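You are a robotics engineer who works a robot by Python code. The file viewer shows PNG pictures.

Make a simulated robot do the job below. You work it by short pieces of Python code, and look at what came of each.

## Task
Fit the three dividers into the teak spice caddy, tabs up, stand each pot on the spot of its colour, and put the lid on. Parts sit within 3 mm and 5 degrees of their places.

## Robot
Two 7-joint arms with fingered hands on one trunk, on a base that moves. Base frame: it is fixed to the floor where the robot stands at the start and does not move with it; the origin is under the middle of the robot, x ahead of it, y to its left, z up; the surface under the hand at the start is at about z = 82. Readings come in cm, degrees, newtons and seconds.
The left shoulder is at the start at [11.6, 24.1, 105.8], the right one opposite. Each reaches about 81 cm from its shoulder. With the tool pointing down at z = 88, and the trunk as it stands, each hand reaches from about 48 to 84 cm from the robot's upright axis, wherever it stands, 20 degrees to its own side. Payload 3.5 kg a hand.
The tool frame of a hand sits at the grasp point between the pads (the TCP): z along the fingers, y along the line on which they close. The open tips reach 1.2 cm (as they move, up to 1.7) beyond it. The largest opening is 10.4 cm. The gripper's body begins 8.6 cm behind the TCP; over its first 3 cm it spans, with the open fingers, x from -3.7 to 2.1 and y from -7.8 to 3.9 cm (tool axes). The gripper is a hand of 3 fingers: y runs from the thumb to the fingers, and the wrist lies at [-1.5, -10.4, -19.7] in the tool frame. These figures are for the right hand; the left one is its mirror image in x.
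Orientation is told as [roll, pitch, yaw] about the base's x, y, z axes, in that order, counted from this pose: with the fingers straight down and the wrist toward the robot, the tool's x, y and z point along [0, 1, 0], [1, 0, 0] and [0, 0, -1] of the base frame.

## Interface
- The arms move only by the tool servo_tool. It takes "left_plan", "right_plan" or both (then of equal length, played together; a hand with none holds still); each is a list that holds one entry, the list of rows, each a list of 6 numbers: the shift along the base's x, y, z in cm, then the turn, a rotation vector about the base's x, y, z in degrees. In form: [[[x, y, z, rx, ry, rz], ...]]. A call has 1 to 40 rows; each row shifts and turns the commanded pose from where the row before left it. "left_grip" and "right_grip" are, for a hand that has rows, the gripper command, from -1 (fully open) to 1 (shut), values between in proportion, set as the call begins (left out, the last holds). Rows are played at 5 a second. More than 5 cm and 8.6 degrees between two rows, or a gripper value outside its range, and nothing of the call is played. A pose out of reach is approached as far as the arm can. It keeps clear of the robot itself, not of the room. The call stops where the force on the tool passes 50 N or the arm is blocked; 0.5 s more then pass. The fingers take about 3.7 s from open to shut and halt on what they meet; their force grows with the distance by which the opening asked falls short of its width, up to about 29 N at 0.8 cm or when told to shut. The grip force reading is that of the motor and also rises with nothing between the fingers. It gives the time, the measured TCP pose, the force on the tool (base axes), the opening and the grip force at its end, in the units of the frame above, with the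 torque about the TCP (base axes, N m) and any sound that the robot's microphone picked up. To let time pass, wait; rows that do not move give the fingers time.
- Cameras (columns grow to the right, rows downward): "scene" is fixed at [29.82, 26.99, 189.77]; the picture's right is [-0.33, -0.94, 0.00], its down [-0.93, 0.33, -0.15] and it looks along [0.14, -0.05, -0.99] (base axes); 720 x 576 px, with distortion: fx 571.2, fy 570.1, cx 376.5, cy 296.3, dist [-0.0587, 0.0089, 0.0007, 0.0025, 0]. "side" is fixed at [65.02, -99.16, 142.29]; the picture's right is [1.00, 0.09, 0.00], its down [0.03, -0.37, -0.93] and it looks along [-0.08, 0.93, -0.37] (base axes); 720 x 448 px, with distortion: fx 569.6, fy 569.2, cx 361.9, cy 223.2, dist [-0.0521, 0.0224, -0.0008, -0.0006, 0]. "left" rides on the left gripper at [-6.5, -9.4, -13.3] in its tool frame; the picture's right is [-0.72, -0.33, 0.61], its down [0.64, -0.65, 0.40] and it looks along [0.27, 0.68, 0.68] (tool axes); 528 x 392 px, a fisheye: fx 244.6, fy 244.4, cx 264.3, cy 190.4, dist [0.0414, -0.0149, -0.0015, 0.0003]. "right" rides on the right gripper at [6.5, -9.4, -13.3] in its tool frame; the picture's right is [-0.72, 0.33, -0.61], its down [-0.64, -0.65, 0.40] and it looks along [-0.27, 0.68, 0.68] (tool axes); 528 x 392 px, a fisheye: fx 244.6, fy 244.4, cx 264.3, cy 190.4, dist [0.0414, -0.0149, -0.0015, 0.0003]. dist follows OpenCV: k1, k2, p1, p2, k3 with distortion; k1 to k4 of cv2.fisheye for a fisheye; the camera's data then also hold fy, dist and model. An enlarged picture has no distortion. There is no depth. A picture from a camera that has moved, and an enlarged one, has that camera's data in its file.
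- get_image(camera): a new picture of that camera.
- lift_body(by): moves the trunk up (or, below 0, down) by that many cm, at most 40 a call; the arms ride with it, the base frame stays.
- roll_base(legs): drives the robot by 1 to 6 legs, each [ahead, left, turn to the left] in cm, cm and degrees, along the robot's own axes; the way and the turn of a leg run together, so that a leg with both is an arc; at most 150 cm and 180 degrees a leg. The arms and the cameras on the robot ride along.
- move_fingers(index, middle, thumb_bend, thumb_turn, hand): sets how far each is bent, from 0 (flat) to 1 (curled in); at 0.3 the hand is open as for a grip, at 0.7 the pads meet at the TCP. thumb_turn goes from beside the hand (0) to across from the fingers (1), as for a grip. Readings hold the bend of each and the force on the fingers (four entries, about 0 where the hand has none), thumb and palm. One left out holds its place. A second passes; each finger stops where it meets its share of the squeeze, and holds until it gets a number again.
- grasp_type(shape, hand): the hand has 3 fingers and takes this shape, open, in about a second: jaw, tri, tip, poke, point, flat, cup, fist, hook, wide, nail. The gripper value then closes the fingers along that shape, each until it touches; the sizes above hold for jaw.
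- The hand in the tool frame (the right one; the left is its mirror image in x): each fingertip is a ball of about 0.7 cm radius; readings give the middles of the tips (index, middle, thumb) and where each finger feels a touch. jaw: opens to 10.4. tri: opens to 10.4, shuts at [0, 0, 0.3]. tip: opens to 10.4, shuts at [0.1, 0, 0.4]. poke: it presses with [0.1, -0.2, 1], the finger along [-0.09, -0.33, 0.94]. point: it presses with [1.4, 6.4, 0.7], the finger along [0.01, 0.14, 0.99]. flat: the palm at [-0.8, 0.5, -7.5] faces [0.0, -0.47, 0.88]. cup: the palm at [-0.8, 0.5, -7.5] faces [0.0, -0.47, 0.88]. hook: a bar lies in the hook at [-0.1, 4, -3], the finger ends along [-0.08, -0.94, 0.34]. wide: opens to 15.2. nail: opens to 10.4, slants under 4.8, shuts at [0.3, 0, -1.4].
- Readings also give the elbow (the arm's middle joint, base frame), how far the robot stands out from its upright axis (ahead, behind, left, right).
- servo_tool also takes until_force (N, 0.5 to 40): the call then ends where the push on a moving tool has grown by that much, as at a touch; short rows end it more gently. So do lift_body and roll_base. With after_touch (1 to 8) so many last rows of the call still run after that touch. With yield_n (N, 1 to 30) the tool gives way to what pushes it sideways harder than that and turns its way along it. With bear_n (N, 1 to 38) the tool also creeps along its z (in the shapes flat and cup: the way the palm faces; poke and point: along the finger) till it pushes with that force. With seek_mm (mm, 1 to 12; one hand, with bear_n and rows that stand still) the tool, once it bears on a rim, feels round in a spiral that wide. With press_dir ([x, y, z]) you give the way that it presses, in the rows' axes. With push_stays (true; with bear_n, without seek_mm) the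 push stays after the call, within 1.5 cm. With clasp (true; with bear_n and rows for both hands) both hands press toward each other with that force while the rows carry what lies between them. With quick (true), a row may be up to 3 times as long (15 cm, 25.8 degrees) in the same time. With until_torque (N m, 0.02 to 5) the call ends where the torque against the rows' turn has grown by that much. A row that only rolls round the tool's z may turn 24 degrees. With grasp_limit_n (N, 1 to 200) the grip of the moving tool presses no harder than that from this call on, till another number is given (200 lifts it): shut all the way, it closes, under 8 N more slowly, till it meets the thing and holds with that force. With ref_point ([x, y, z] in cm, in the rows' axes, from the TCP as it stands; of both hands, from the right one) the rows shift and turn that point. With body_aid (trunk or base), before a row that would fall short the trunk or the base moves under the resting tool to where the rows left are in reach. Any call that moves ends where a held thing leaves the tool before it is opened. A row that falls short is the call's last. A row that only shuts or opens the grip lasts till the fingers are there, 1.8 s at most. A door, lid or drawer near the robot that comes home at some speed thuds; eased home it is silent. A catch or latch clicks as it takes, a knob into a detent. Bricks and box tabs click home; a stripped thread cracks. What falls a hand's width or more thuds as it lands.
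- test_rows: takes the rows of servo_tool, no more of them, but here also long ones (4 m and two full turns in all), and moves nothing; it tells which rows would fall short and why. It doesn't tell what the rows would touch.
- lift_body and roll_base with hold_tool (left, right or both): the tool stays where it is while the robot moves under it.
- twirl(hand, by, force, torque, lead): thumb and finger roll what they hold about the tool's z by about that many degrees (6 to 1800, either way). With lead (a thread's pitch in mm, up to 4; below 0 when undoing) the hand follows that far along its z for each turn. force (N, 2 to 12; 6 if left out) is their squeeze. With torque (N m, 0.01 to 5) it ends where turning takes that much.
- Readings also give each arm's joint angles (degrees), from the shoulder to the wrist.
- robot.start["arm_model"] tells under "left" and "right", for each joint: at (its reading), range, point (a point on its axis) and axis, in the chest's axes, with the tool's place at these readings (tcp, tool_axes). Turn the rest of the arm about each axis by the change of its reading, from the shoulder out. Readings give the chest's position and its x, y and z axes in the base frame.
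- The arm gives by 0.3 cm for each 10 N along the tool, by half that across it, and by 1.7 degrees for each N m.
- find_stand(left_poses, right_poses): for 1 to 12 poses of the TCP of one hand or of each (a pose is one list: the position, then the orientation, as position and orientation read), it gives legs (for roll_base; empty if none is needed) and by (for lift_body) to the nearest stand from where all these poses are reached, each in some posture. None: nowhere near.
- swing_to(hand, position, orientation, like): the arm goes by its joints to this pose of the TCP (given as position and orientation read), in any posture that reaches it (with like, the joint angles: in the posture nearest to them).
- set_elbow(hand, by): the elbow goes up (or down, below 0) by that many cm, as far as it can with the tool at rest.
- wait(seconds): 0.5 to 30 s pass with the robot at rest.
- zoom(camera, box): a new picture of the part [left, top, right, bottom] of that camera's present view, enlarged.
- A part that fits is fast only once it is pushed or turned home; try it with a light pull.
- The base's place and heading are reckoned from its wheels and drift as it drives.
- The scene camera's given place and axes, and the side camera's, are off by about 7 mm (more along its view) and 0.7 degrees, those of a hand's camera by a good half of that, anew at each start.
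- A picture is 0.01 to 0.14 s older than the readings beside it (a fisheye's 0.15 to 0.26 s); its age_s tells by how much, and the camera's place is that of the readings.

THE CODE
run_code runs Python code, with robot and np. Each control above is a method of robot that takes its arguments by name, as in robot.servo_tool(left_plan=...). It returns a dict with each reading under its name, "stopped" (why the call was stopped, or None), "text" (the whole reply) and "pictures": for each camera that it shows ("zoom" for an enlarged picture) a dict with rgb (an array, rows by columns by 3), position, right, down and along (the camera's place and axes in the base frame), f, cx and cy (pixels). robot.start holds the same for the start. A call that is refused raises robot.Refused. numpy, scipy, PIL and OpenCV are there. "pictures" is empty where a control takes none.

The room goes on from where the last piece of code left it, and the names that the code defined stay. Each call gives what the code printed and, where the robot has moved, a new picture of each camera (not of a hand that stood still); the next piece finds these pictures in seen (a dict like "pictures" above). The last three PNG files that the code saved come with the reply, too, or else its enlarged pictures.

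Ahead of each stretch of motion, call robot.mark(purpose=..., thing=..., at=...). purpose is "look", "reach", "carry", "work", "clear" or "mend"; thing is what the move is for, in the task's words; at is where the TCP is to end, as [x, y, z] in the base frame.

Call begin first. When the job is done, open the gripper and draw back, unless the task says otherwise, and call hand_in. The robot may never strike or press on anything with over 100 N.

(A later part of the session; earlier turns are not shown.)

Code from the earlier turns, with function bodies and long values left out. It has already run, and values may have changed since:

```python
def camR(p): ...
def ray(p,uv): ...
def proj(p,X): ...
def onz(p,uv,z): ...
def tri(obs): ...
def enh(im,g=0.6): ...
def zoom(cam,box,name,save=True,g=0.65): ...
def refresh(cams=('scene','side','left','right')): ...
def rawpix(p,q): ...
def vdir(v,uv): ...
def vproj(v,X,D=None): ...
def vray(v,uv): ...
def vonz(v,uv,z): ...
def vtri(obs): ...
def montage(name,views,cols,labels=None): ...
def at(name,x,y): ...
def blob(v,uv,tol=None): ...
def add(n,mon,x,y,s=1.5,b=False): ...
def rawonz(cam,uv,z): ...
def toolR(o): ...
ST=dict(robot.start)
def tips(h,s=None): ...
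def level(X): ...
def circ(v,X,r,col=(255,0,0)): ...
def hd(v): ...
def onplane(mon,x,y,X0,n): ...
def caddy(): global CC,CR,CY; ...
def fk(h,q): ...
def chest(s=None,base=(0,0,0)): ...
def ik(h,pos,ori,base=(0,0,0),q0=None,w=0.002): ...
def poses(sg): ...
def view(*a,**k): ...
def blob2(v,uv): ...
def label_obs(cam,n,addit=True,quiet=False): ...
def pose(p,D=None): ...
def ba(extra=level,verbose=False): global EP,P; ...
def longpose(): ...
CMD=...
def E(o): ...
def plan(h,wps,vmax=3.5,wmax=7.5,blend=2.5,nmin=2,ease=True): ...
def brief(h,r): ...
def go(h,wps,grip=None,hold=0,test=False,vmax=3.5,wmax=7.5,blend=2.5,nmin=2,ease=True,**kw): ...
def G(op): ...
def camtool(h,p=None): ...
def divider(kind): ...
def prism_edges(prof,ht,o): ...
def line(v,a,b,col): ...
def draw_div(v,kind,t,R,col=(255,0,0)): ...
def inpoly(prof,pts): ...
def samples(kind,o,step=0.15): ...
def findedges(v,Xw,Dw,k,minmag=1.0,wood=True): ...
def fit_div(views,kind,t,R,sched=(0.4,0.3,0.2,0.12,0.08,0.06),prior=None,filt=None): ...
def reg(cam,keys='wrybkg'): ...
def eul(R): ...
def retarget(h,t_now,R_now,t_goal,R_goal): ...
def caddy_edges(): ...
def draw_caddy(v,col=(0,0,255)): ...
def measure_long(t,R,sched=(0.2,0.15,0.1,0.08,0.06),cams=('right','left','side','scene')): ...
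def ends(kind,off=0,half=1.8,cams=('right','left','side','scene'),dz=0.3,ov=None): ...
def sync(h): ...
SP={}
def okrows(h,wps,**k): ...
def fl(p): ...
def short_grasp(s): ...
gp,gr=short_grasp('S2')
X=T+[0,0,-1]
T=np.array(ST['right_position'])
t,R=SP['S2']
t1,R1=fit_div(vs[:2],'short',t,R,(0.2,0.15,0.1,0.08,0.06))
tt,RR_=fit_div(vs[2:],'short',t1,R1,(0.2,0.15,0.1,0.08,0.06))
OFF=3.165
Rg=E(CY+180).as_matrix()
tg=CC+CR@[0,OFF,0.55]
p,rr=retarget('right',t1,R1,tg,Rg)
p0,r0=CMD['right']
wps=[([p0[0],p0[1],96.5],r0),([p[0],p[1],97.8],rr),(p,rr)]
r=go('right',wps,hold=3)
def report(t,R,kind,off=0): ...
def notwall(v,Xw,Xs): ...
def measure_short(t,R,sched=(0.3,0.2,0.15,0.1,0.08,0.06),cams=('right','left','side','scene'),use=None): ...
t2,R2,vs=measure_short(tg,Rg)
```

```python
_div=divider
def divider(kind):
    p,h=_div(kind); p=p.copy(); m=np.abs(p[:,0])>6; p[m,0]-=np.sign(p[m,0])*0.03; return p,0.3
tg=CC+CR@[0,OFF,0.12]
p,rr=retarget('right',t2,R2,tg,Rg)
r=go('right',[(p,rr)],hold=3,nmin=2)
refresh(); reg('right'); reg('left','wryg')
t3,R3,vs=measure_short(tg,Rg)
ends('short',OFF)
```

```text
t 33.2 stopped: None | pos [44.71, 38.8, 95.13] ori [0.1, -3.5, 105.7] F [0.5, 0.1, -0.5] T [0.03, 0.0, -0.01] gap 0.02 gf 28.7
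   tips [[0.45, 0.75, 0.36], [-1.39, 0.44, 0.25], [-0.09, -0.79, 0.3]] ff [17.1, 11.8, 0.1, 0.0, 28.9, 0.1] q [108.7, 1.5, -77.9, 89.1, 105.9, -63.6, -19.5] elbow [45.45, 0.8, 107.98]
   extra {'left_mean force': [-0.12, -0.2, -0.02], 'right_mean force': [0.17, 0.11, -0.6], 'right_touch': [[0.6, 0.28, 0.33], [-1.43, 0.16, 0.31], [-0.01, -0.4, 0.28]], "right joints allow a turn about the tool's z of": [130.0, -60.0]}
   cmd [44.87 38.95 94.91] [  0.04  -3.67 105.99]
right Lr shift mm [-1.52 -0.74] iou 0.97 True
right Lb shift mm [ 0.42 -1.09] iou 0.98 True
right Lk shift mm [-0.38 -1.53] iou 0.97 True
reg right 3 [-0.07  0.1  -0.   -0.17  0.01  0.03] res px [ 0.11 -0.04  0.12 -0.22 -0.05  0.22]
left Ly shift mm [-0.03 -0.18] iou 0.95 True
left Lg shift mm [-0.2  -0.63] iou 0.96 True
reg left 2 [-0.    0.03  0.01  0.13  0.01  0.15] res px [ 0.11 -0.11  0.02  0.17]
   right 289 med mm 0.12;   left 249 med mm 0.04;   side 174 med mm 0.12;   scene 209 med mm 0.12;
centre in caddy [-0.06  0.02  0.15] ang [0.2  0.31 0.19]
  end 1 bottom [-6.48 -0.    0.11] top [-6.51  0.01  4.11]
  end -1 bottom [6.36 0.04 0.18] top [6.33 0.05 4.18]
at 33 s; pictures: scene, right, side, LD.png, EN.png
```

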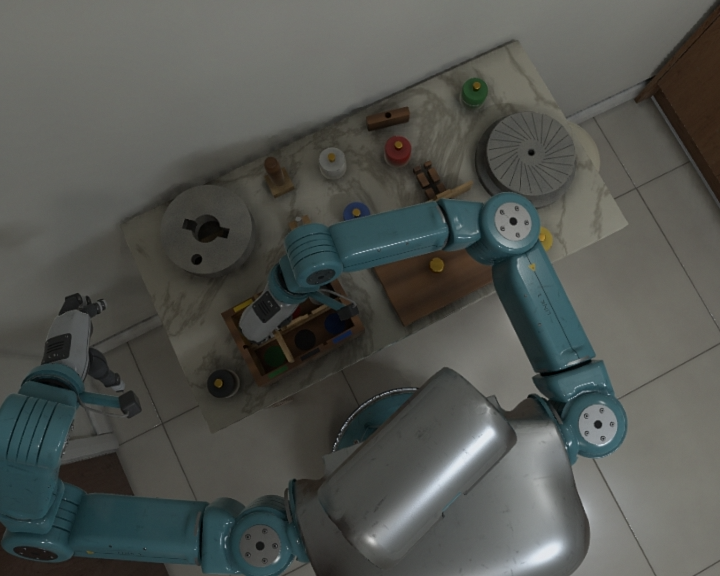

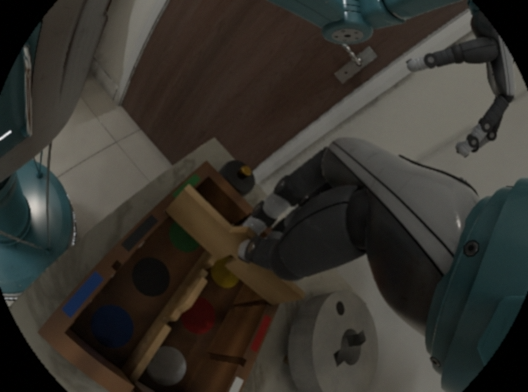

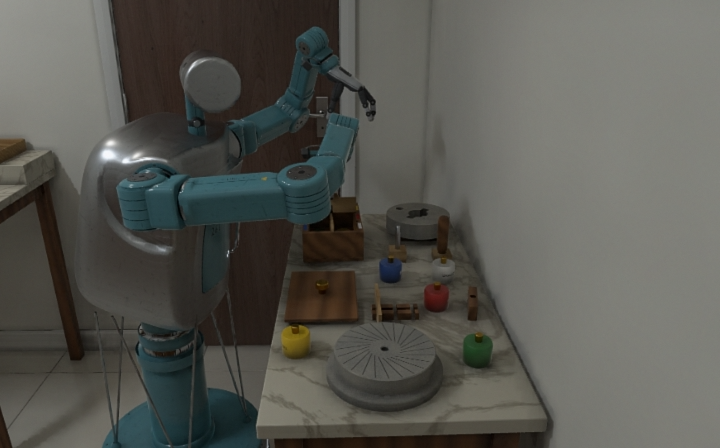

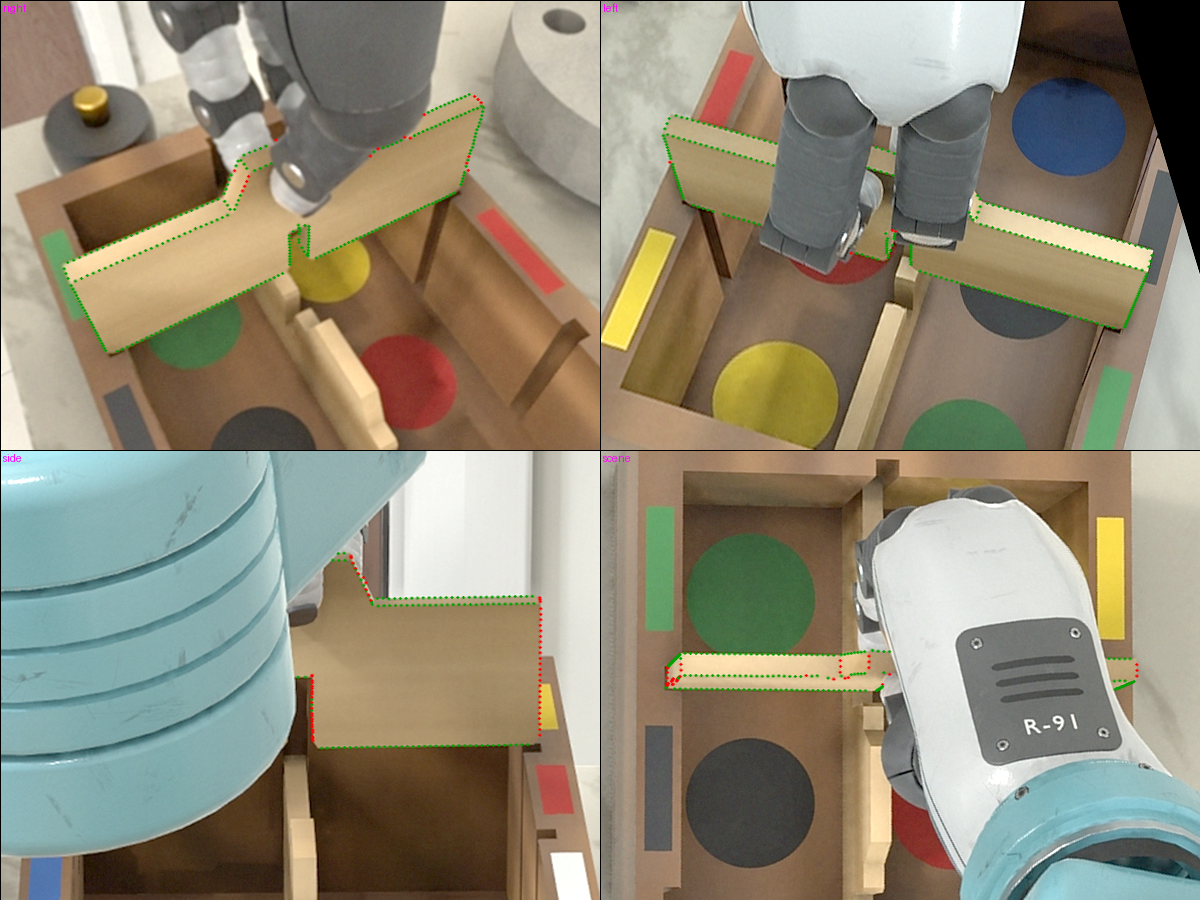

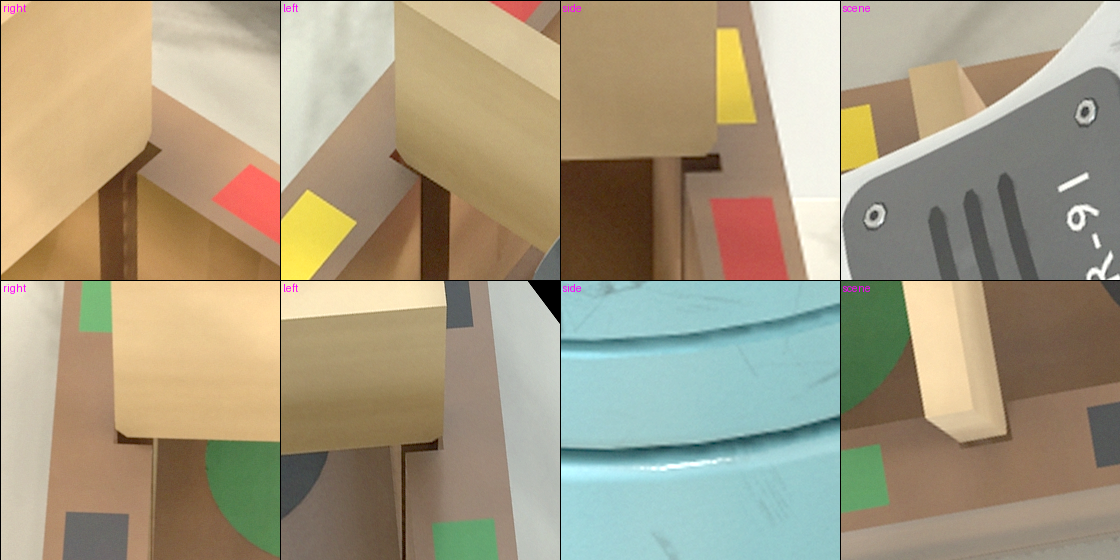

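```python
p0,r0=CMD['right']
p1=p0+CR@[0.03,-0.02,-0.06]; r1=E(-0.1)*r0
r=go('right',[(p1,r1),(p1+[0,0,-0.55],r1)],vmax=0.25,wmax=0.3,blend=0.02,until_force=3)
refresh(); reg('right'); reg('left','wryg')
t4,R4,vs=measure_short(tg+[0,0,-0.55],Rg)
ends('short',OFF)
```

```text
t 34.6 stopped: None | pos [44.78, 38.81, 94.4] ori [0.2, -3.5, 105.6] F [-0.1, -0.8, 1.9] T [-0.04, 0.06, -0.05] gap 0.02 gf 29.3
   tips [[0.45, 0.75, 0.36], [-1.2, 0.49, 0.46], [0.0, -0.88, 0.33]] ff [17.4, 10.4, 0.0, 0.1, 28.4, 0.0] q [108.1, 1.6, -78.3, 89.3, 105.4, -63.3, -19.5] elbow [45.71, 0.81, 107.55]
   extra {'right_touch': [[0.59, 0.29, 0.32], [-1.19, 0.16, 0.29], [-0.12, -0.4, 0.26]], "right joints allow a turn about the tool's z of": [130.0, -60.0]}
   cmd [44.9  38.94 94.3 ] [  0.04  -3.67 105.89]
right Lr shift mm [-1.03 -0.15] iou 0.96 True
right Lb shift mm [ 0.45 -0.58] iou 0.98 True
right Lk shift mm [-0.08 -0.92] iou 0.94 True
reg right 3 [-0.04  0.02 -0.05 -0.14  0.05 -0.02] res px [ 0.11 -0.15  0.13 -0.31 -0.1   0.33]
left Ly shift mm [ 0.   -0.12] iou 0.95 True
left Lg shift mm [-0.13 -0.69] iou 0.97 True
reg left 2 [-0.    0.02  0.02  0.15  0.01  0.16] res px [ 0.13 -0.12  0.01  0.19]
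   right 304 med mm 0.13;   left 245 med mm 0.19;   side 172 med mm 0.09;   scene 194 med mm 0.06;
centre in caddy [-0.37 -0.08 -0.41] ang [ 1.13 -3.85  1.03]
  end 1 bottom [-6.78 -0.19  0.02] top [-6.51 -0.11  4.01]
  end -1 bottom [ 6.03  0.04 -0.84] top [6.3  0.12 3.15]
at 35 s; pictures: scene, right, side, LD.png, EN.png
```

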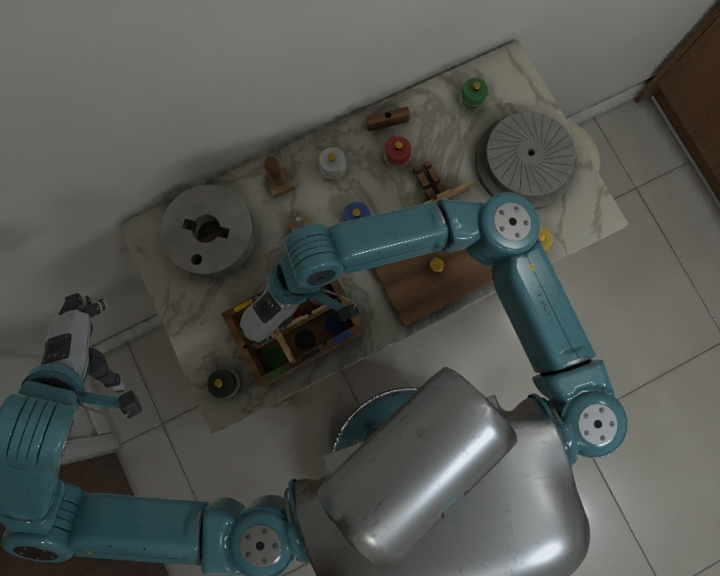

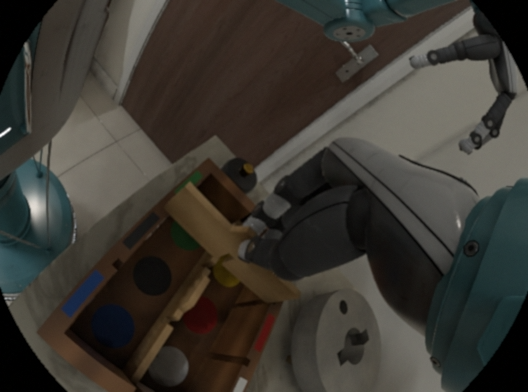

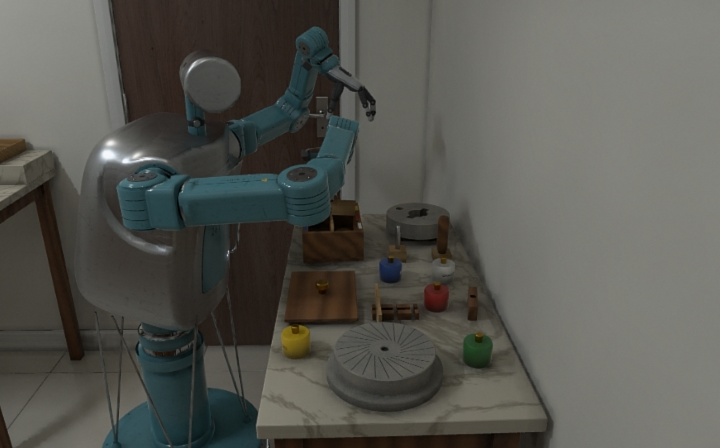

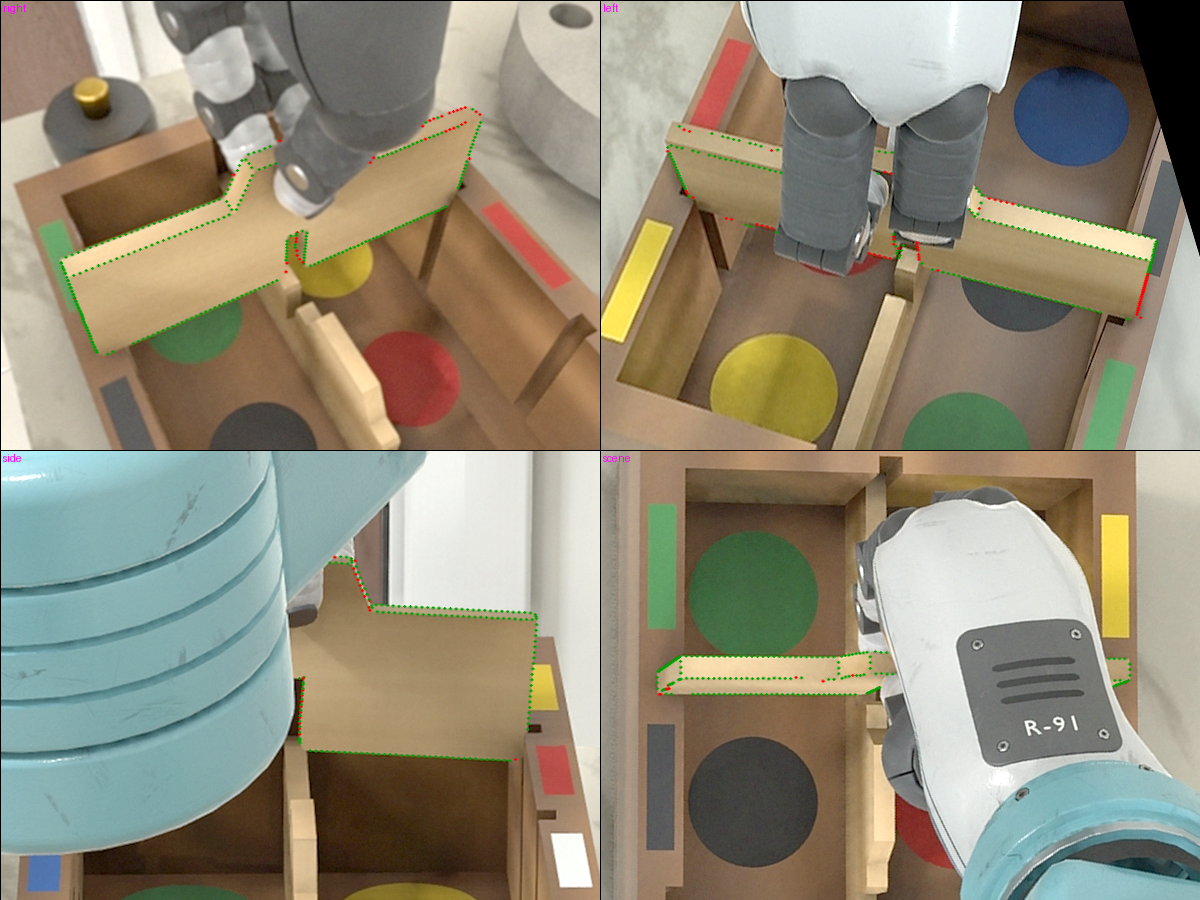

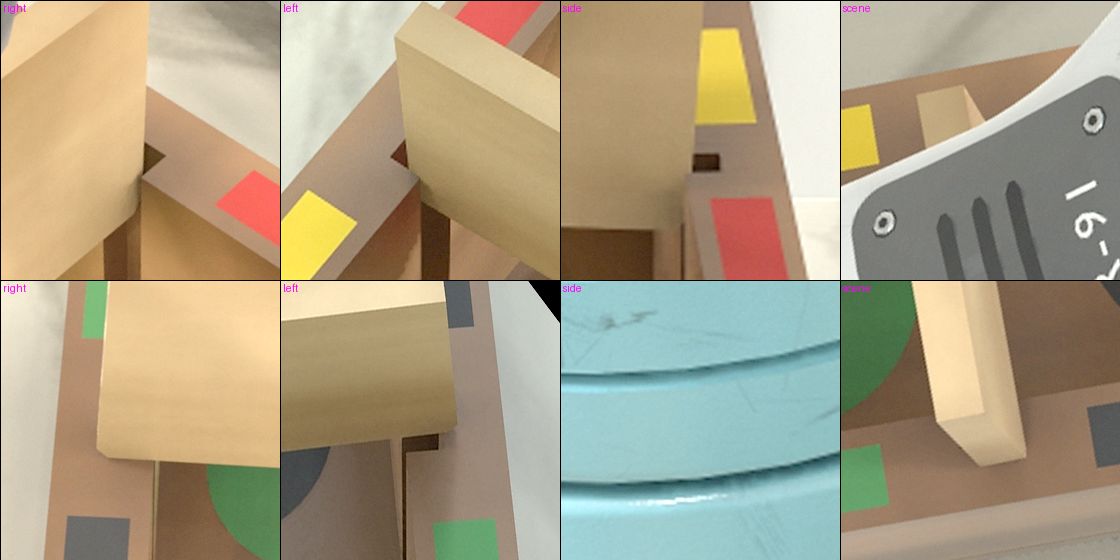

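```python
robot.mark(purpose='work',thing='first short divider',at=[45.0,39.0,89.0])
p0,r0=CMD['right']
p1=p0+CR@[0.2,0,0.15]; p2=p1+CR@[0.02,0.06,0]; r2=E(-0.8)*r0
r=go('right',[(p1,r0),(p2,r2)],vmax=0.25,wmax=0.5,blend=0.03,hold=2,ease=False)
refresh(); reg('right'); reg('left','wryg')
t5,R5,vs=measure_short(tg+[0,0,-0.45],E([0,-1.5,CY+180]).as_matrix())
ends('short',OFF)
```

```text
t 35.7 stopped: None | pos [44.96, 38.83, 94.58] ori [0.3, -3.4, 105.2] F [0.2, -1.3, -0.2] T [-0.03, 0.04, -0.04] gap 0.02 gf 28.8
   tips [[0.49, 0.61, 0.31], [-1.26, 0.62, 0.38], [0.0, -0.88, 0.33]] ff [16.5, 11.2, 0.1, 0.0, 28.4, 0.0] q [108.2, 1.5, -78.2, 88.9, 105.3, -63.4, -19.2] elbow [45.48, 1.09, 107.93]
   extra {'left_mean force': [0.03, 0.1, 0.44], 'right_mean force': [0.2, -0.66, 0.66], 'right_touch': [[0.58, 0.28, 0.25], [-1.18, 0.09, 0.3], [-0.11, -0.44, 0.34]], "right joints allow a turn about the tool's z of": [130.0, -60.0]}
   cmd [45.11 39.03 94.45] [  0.04  -3.67 105.09]
right Lr shift mm [-1.32 -0.46] iou 0.97 True
right Lb shift mm [ 0.26 -0.74] iou 0.95 True
right Lk shift mm [-0.31 -1.18] iou 0.95 True
reg right 3 [-0.06  0.06  0.   -0.19  0.06  0.02] res px [ 0.22 -0.1   0.37 -0.27 -0.26  0.31]
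left Ly shift mm [ 0.   -0.09] iou 0.95 True
left Lg shift mm [-0.11 -0.63] iou 0.97 True
reg left 2 [-0.    0.02  0.01  0.14  0.01  0.15] res px [ 0.12 -0.12  0.01  0.18]
   right 300 med mm 0.11;   left 237 med mm 0.05;   side 173 med mm 0.08;   scene 204 med mm 0.06;
centre in caddy [-0.08 -0.11 -0.3 ] ang [ 1.39 -2.6   1.14]
  end 1 bottom [-6.49 -0.24 -0.  ] top [-6.31 -0.14  3.99]
  end -1 bottom [ 6.34  0.02 -0.59] top [6.52 0.12 3.41]
at 36 s; pictures: scene, side, LD.png, EN.png
```

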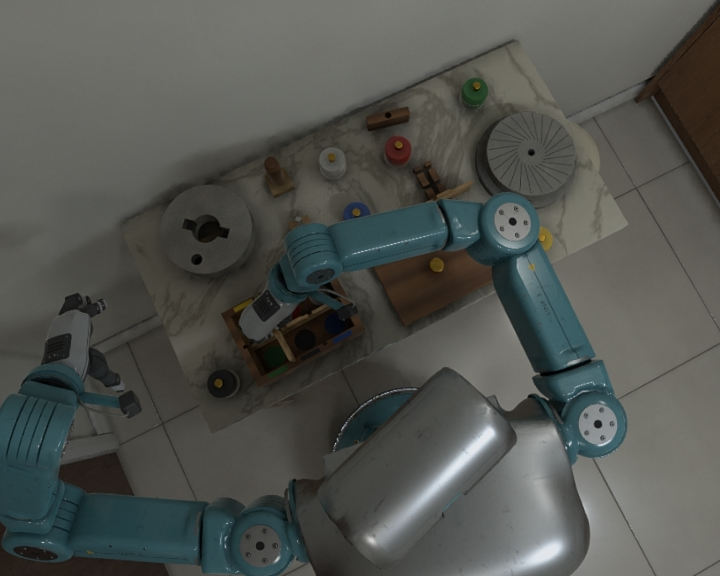

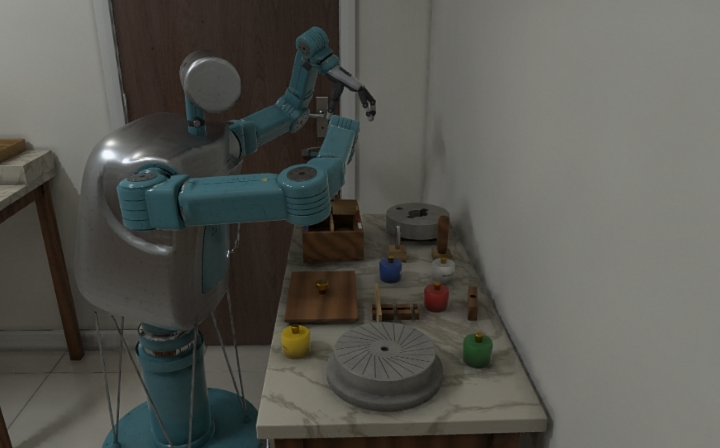

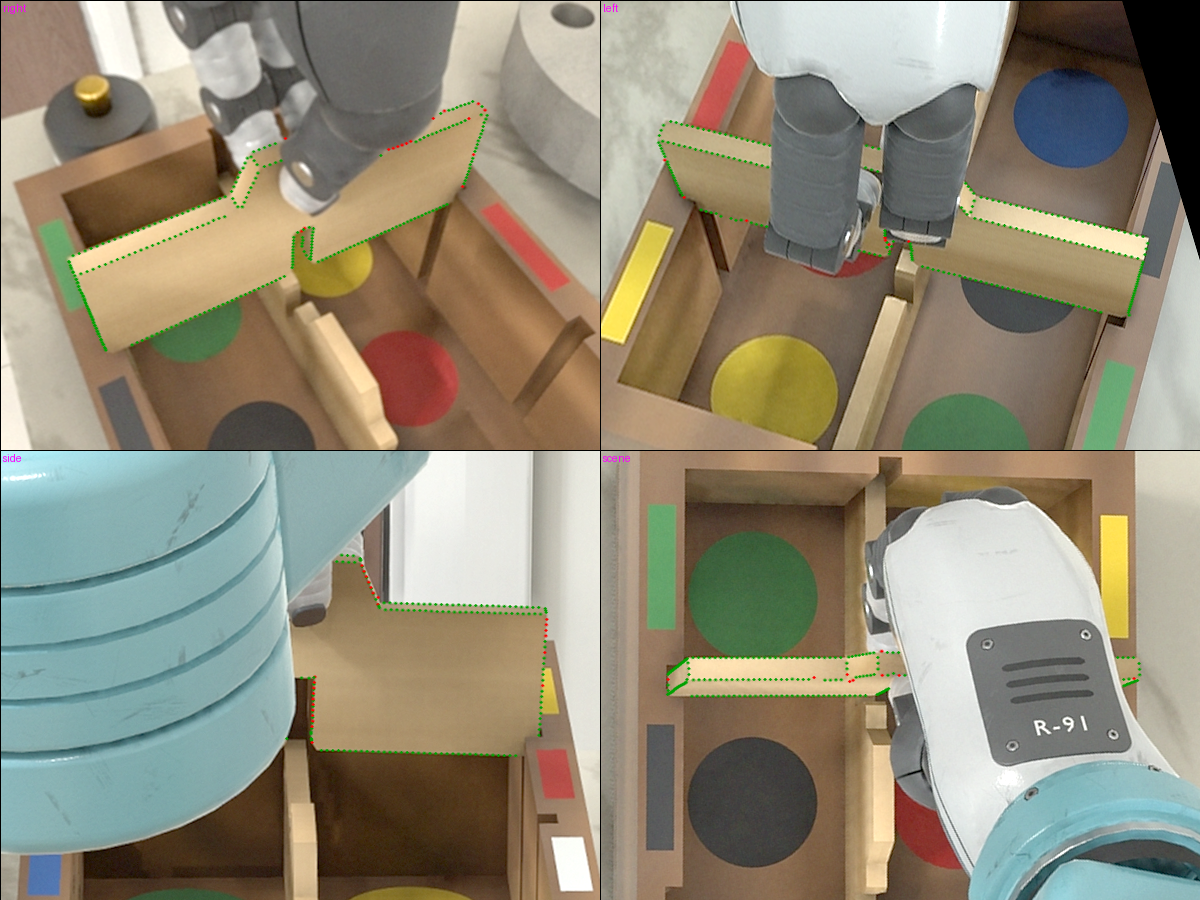

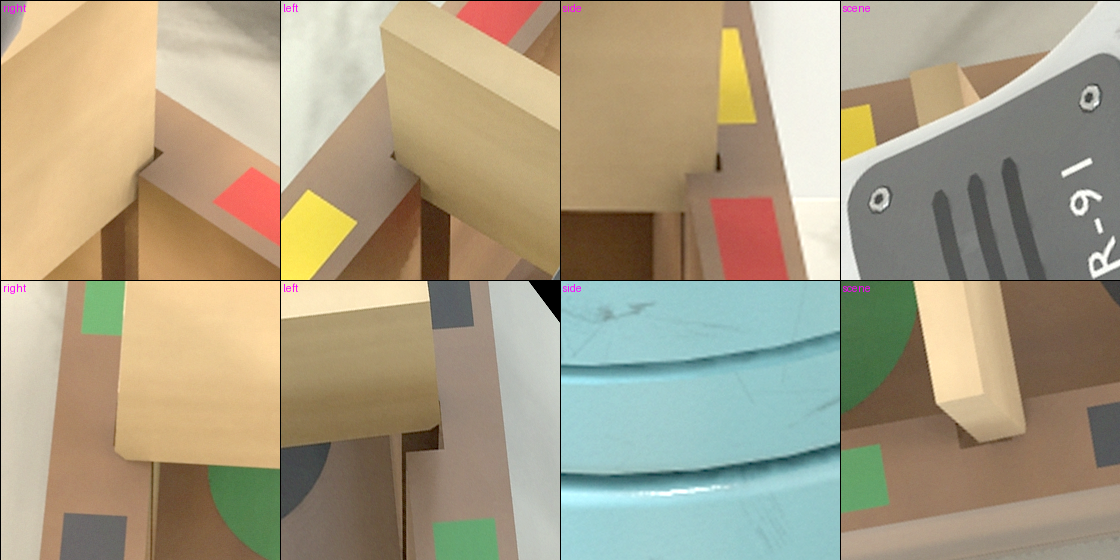

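```python
p0,r0=CMD['right']
r=go('right',[(p0+CR@[0,0,0.05],E(-2.0)*r0)],wmax=0.6,hold=1,ease=False)
refresh(); reg('right'); reg('left','wryg')
t5,R5,vs=measure_short(tg+[0,0,-0.42],E([0,-1.5,CY+180]).as_matrix())
ends('short',OFF)
```

```text
t 36.8 stopped: None | pos [44.92, 39.0, 94.5] ori [0.0, -3.5, 103.0] F [0.5, 0.4, 0.1] T [0.0, 0.05, 0.02] gap 0.01 gf 29.2
   tips [[0.63, 0.53, 0.28], [-1.08, 0.55, 0.47], [-0.09, -0.82, 0.36]] ff [15.9, 12.4, 0.1, 0.0, 28.5, 0.1] q [108.7, 2.1, -78.7, 90.5, 103.8, -62.1, -16.0] elbow [45.48, 0.76, 107.91]
   extra {'right_touch': [[0.53, 0.19, 0.34], [-1.02, 0.27, 0.25], [-0.08, -0.43, 0.36]], "right joints allow a turn about the tool's z of": [130.0, -60.0]}
   cmd [45.11 39.03 94.5 ] [  0.04  -3.67 103.09]
right Lr shift mm [-0.68 -0.29] iou 0.96 True
right Lb shift mm [ 0.72 -1.31] iou 0.97 True
right Lk shift mm [ 0.11 -1.65] iou 0.96 True
reg right 3 [-0.07  0.07 -0.06  0.04 -0.09 -0.34] res px [-0.14 -0.16  0.05 -0.05 -0.07  0.35]
left Ly shift mm [-0.04 -0.08] iou 0.95 True
left Lg shift mm [-0.06 -0.61] iou 0.96 True
reg left 2 [0.01 0.02 0.03 0.14 0.01 0.15] res px [ 0.14 -0.11 -0.01  0.19]
   right 303 med mm 0.13;   left 240 med mm 0.04;   side 175 med mm 0.07;   scene 206 med mm 0.08;
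centre in caddy [-0.15 -0.02 -0.3 ] ang [ 0.6  -2.65  0.4 ]
  end 1 bottom [-6.57 -0.06  0.  ] top [-6.38 -0.02  4.  ]
  end -1 bottom [ 6.26  0.03 -0.59] top [6.44 0.07 3.4 ]
at 37 s; pictures: scene, side, LD.png, EN.png
```

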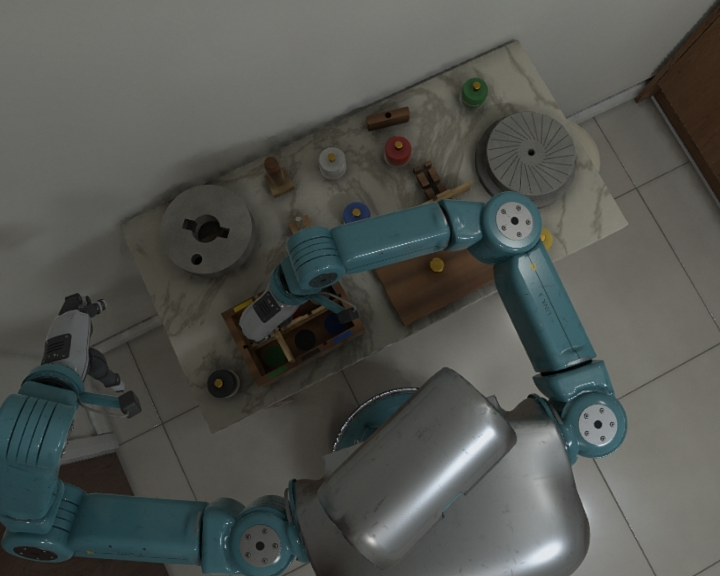

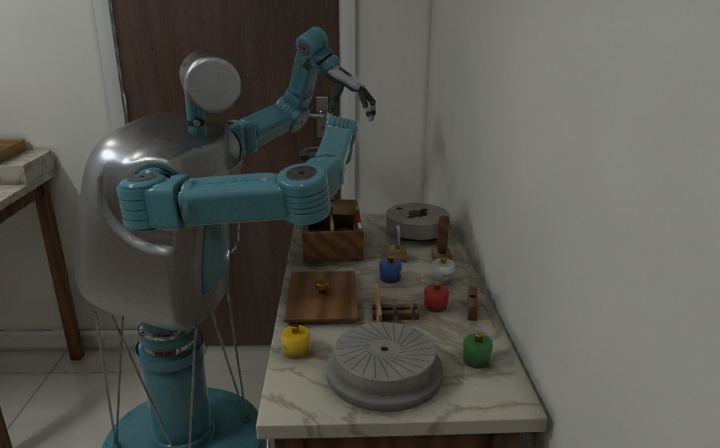

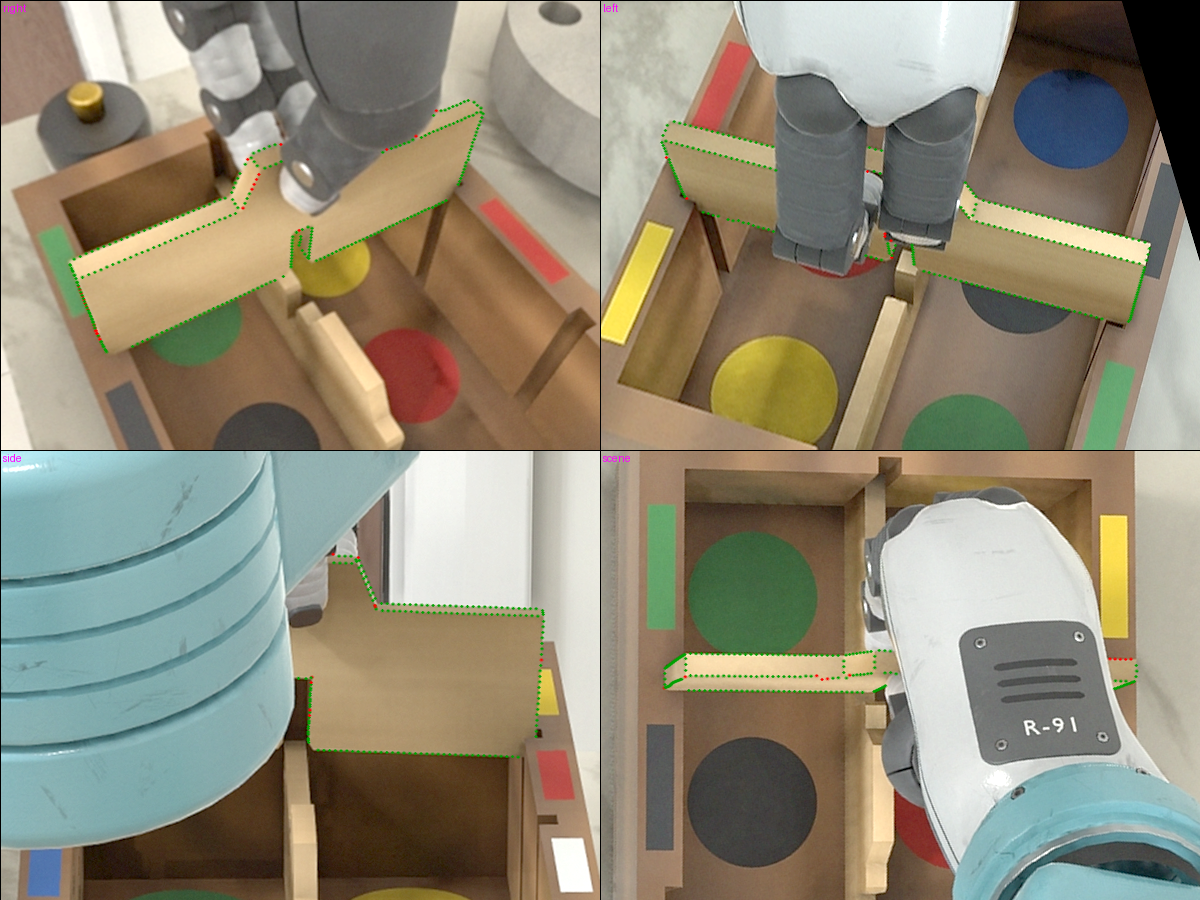

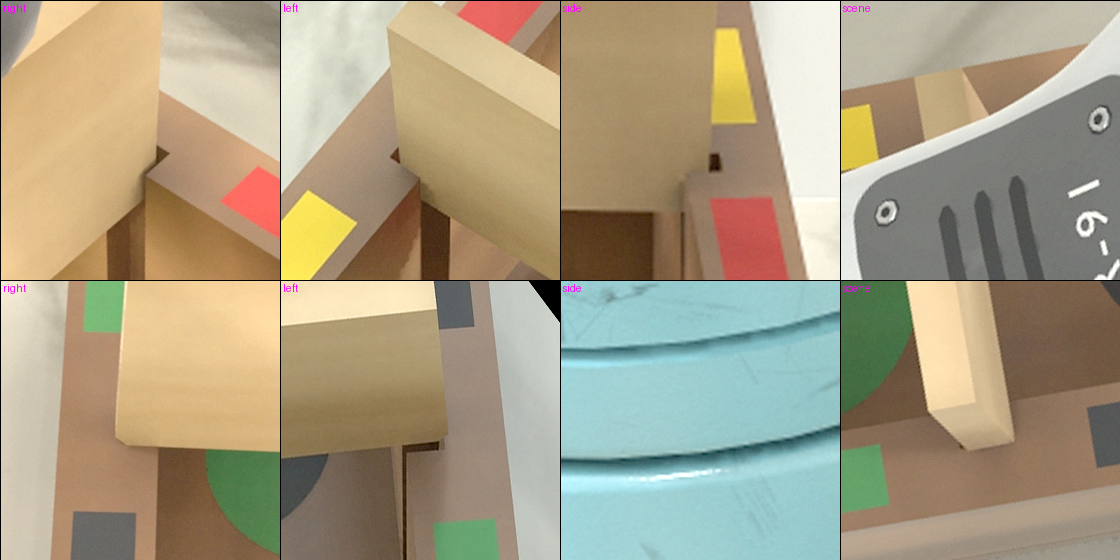

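```python
p0,r0=CMD['right']
r=go('right',[(p0+CR@[0.07,0,0],E(-0.8)*r0)],wmax=0.5,hold=1,ease=False)
refresh(); reg('right'); reg('left','wryg')
t5,R5,vs=measure_short(tg+[0,0,-0.42],E([0,-1.2,CY+180]).as_matrix())
ends('short',OFF)
```

```text
t 37.9 stopped: None | pos [45.08, 38.88, 94.47] ori [0.2, -3.6, 102.2] F [0.5, 0.0, -0.1] T [0.0, 0.01, -0.01] gap 0.01 gf 28.9
   tips [[0.63, 0.53, 0.28], [-1.08, 0.55, 0.47], [-0.09, -0.82, 0.36]] ff [15.7, 12.7, 0.0, 0.1, 28.4, 0.0] q [108.6, 2.3, -78.9, 90.7, 103.2, -61.7, -14.9] elbow [45.67, 0.5, 108.1]
   extra {'right_touch': [[0.61, 0.18, 0.29], [-1.04, 0.17, 0.32], [-0.1, -0.38, 0.25]], "right joints allow a turn about the tool's z of": [130.0, -60.0]}
   cmd [45.18 39.04 94.5 ] [  0.04  -3.67 102.29]
right Lr shift mm [0.06 0.01] iou 0.97 True
right Lb shift mm [0.18 0.48] iou 0.95 True
right Lk shift mm [0.37 0.16] iou 0.95 True
reg right 3 [-0.02 -0.06 -0.02 -0.07  0.07  0.02] res px [ 0.14 -0.13  0.18 -0.27 -0.17  0.24]
left Ly shift mm [-0.15 -0.15] iou 0.94 True
left Lg shift mm [-0.22 -0.54] iou 0.97 True
reg left 2 [0.01 0.02 0.01 0.13 0.02 0.14] res px [ 0.12 -0.11  0.    0.17]
   right 299 med mm 0.15;   left 240 med mm 0.07;   side 178 med mm 0.13;   scene 201 med mm 0.15;
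centre in caddy [ 0.03  0.02 -0.36] ang [ 0.06 -1.6  -0.41]
  end 1 bottom [-6.39  0.07 -0.18] top [-6.27  0.07  3.81]
  end -1 bottom [ 6.45 -0.03 -0.54] top [ 6.56 -0.02  3.45]
at 38 s; pictures: scene, side, LD.png, EN.png
```

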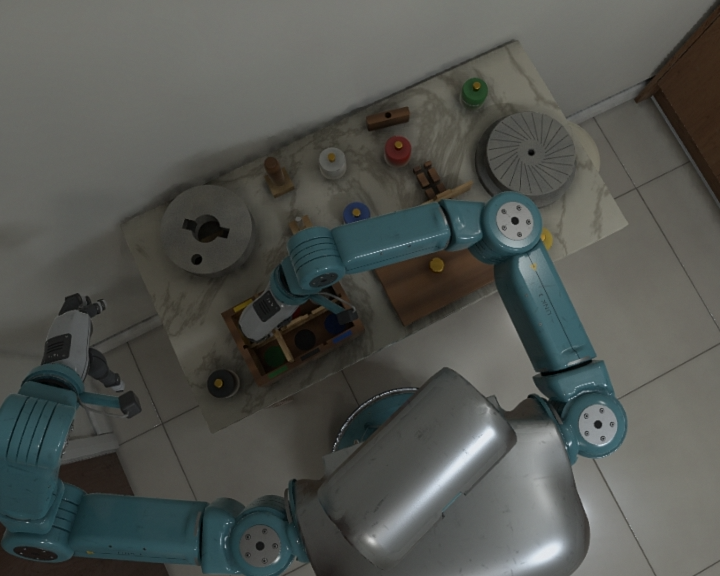

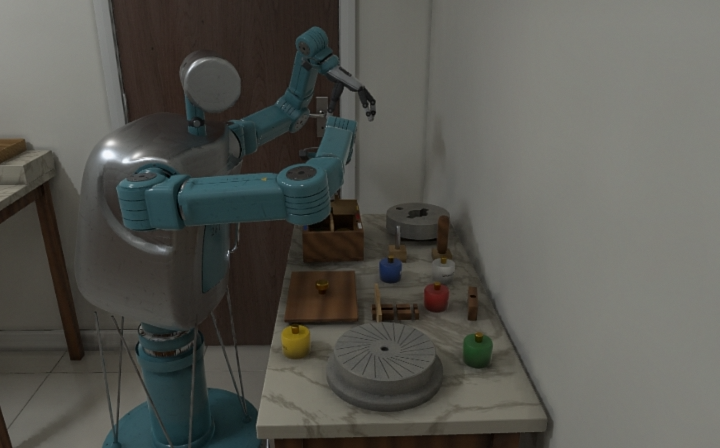

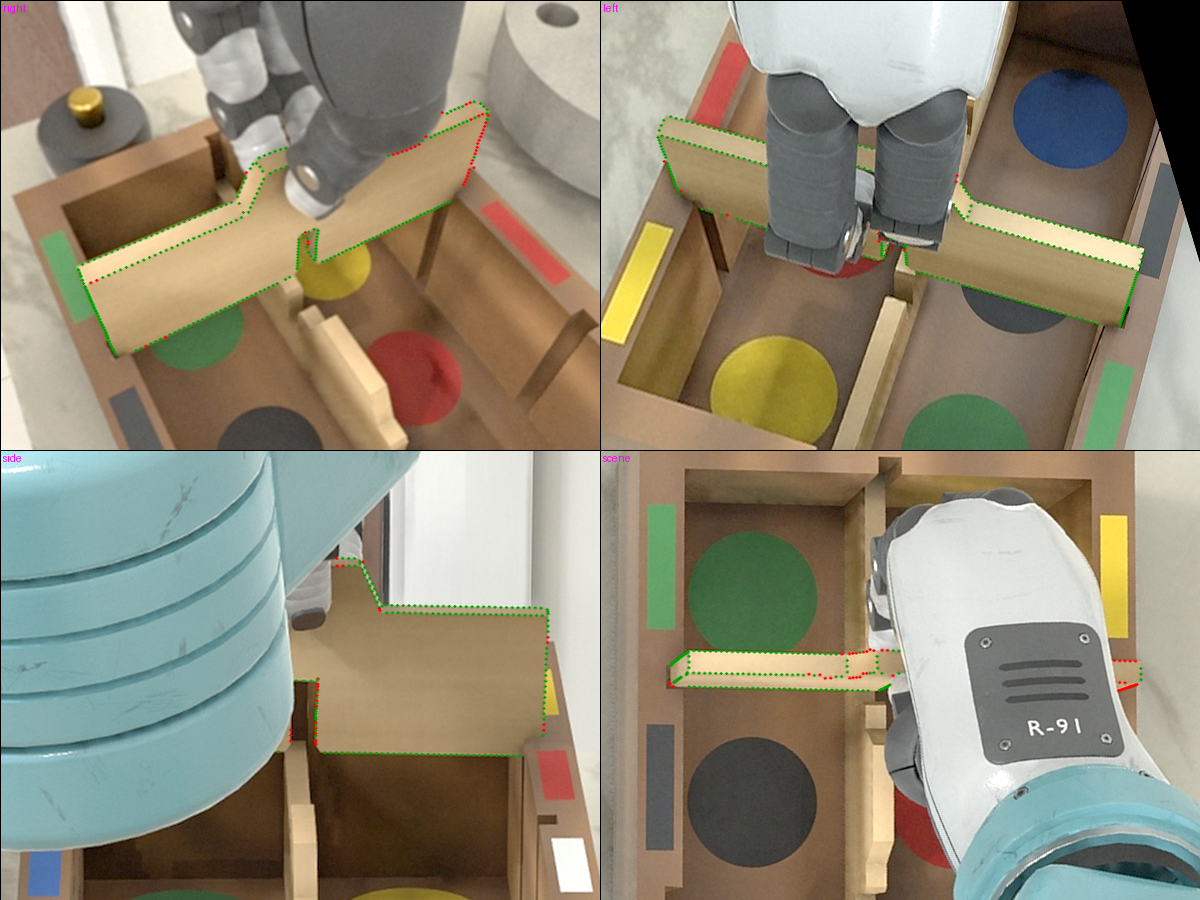

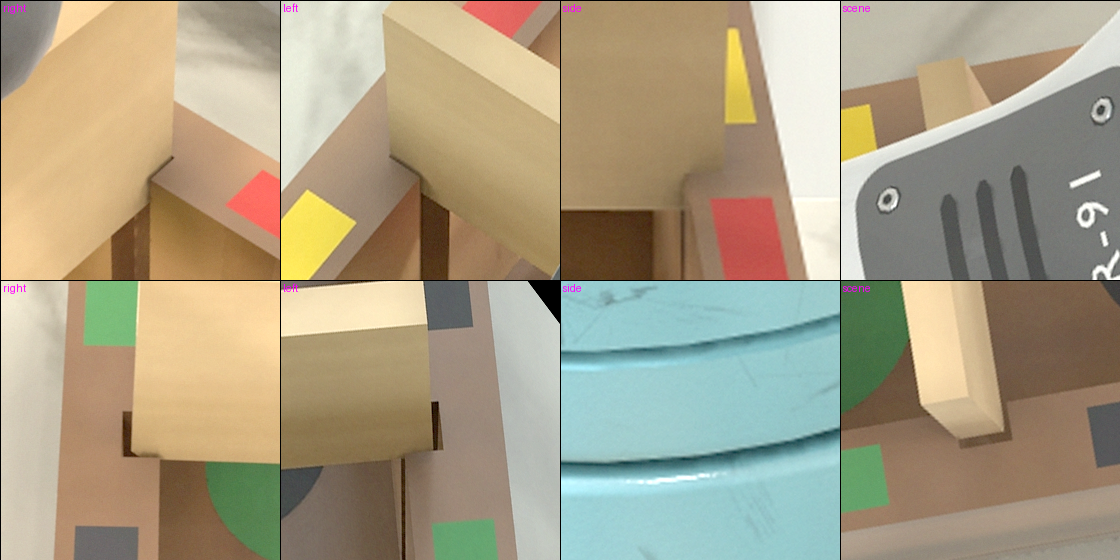

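```python
tg5=CC+CR@[0,OFF+0.02,-0.8]
p1,r1=retarget('right',t5,R5,tg5,E([0,-0.4,CY+180-0.1]).as_matrix())
r=go('right',[(p1,r1),(p1+[0,0,-5.03],r1)],vmax=0.5,wmax=1.2,blend=0.1,until_force=4)
if r['stopped']: sync('right')
refresh(); reg('right'); reg('left','wryg')
dz=ST['right_position'][2]-94.47
t6,R6,vs=measure_short(CC+CR@[0,OFF,-0.36+dz],Rg); print(ST['right_bend'])
```

```text
t 40.7 stopped: None | pos [45.03, 38.92, 89.15] ori [-1.1, -3.8, 102.5] F [-0.4, 0.0, 0.0] T [-0.03, 0.01, 0.01] gap 0.01 gf 28.5
   tips [[0.63, 0.53, 0.28], [-1.08, 0.55, 0.47], [-0.09, -0.82, 0.36]] ff [15.6, 13.1, 0.1, 0.0, 28.8, 0.0] q [104.0, 3.6, -83.9, 94.0, 97.6, -56.1, -14.9] elbow [45.88, 0.1, 105.35]
   extra {'right_touch': [[0.57, 0.23, 0.28], [-1.15, 0.09, 0.33], [-0.01, -0.41, 0.34]], "right joints allow a turn about the tool's z of": [120.0, -70.0]}
   cmd [45.04 39.02 89.03] [ -1.16  -3.66 102.67]
right Lr shift mm [-1.22  1.59] iou 0.95 True
right Lb shift mm [-0.75 -0.38] iou 0.95 True
right Lk shift mm [-0.96  0.27] iou 0.96 True
right Lg shift mm [-1.12  0.71] iou 0.97 True
reg right 4 [ 0.11  0.01 -0.1  -0.13  0.15  0.01] res px [ 0.26 -0.11  0.08 -0.26 -0.07  0.11 -0.12 -0.02]
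left Lr shift mm [ 0.18 -0.47] iou 0.96 True
left Ly shift mm [-0.02 -0.22] iou 0.95 True
left Lg shift mm [-0.15 -0.55] iou 0.96 True
reg left 3 [ 0.02  0.02  0.01  0.04 -0.03  0.08] res px [-0.47  0.15  0.57 -0.31  0.16  0.18]
   right 193 med mm 0.15;   left 153 med mm 0.06;   side 105 med mm 0.09;   scene 120 med mm 0.10;
centre in caddy [ 0.01  0.03 -5.58] ang [-0.3  -0.3  -0.33]
  end 1 bottom [-6.41  0.06 -5.55] top [-6.39  0.04 -1.55]
  end -1 bottom [ 6.43 -0.01 -5.62] top [ 6.45 -0.03 -1.62]
[0.7, 0.7, 0.69, 1.0]
at 41 s; pictures: scene, right, side, LD.png
```

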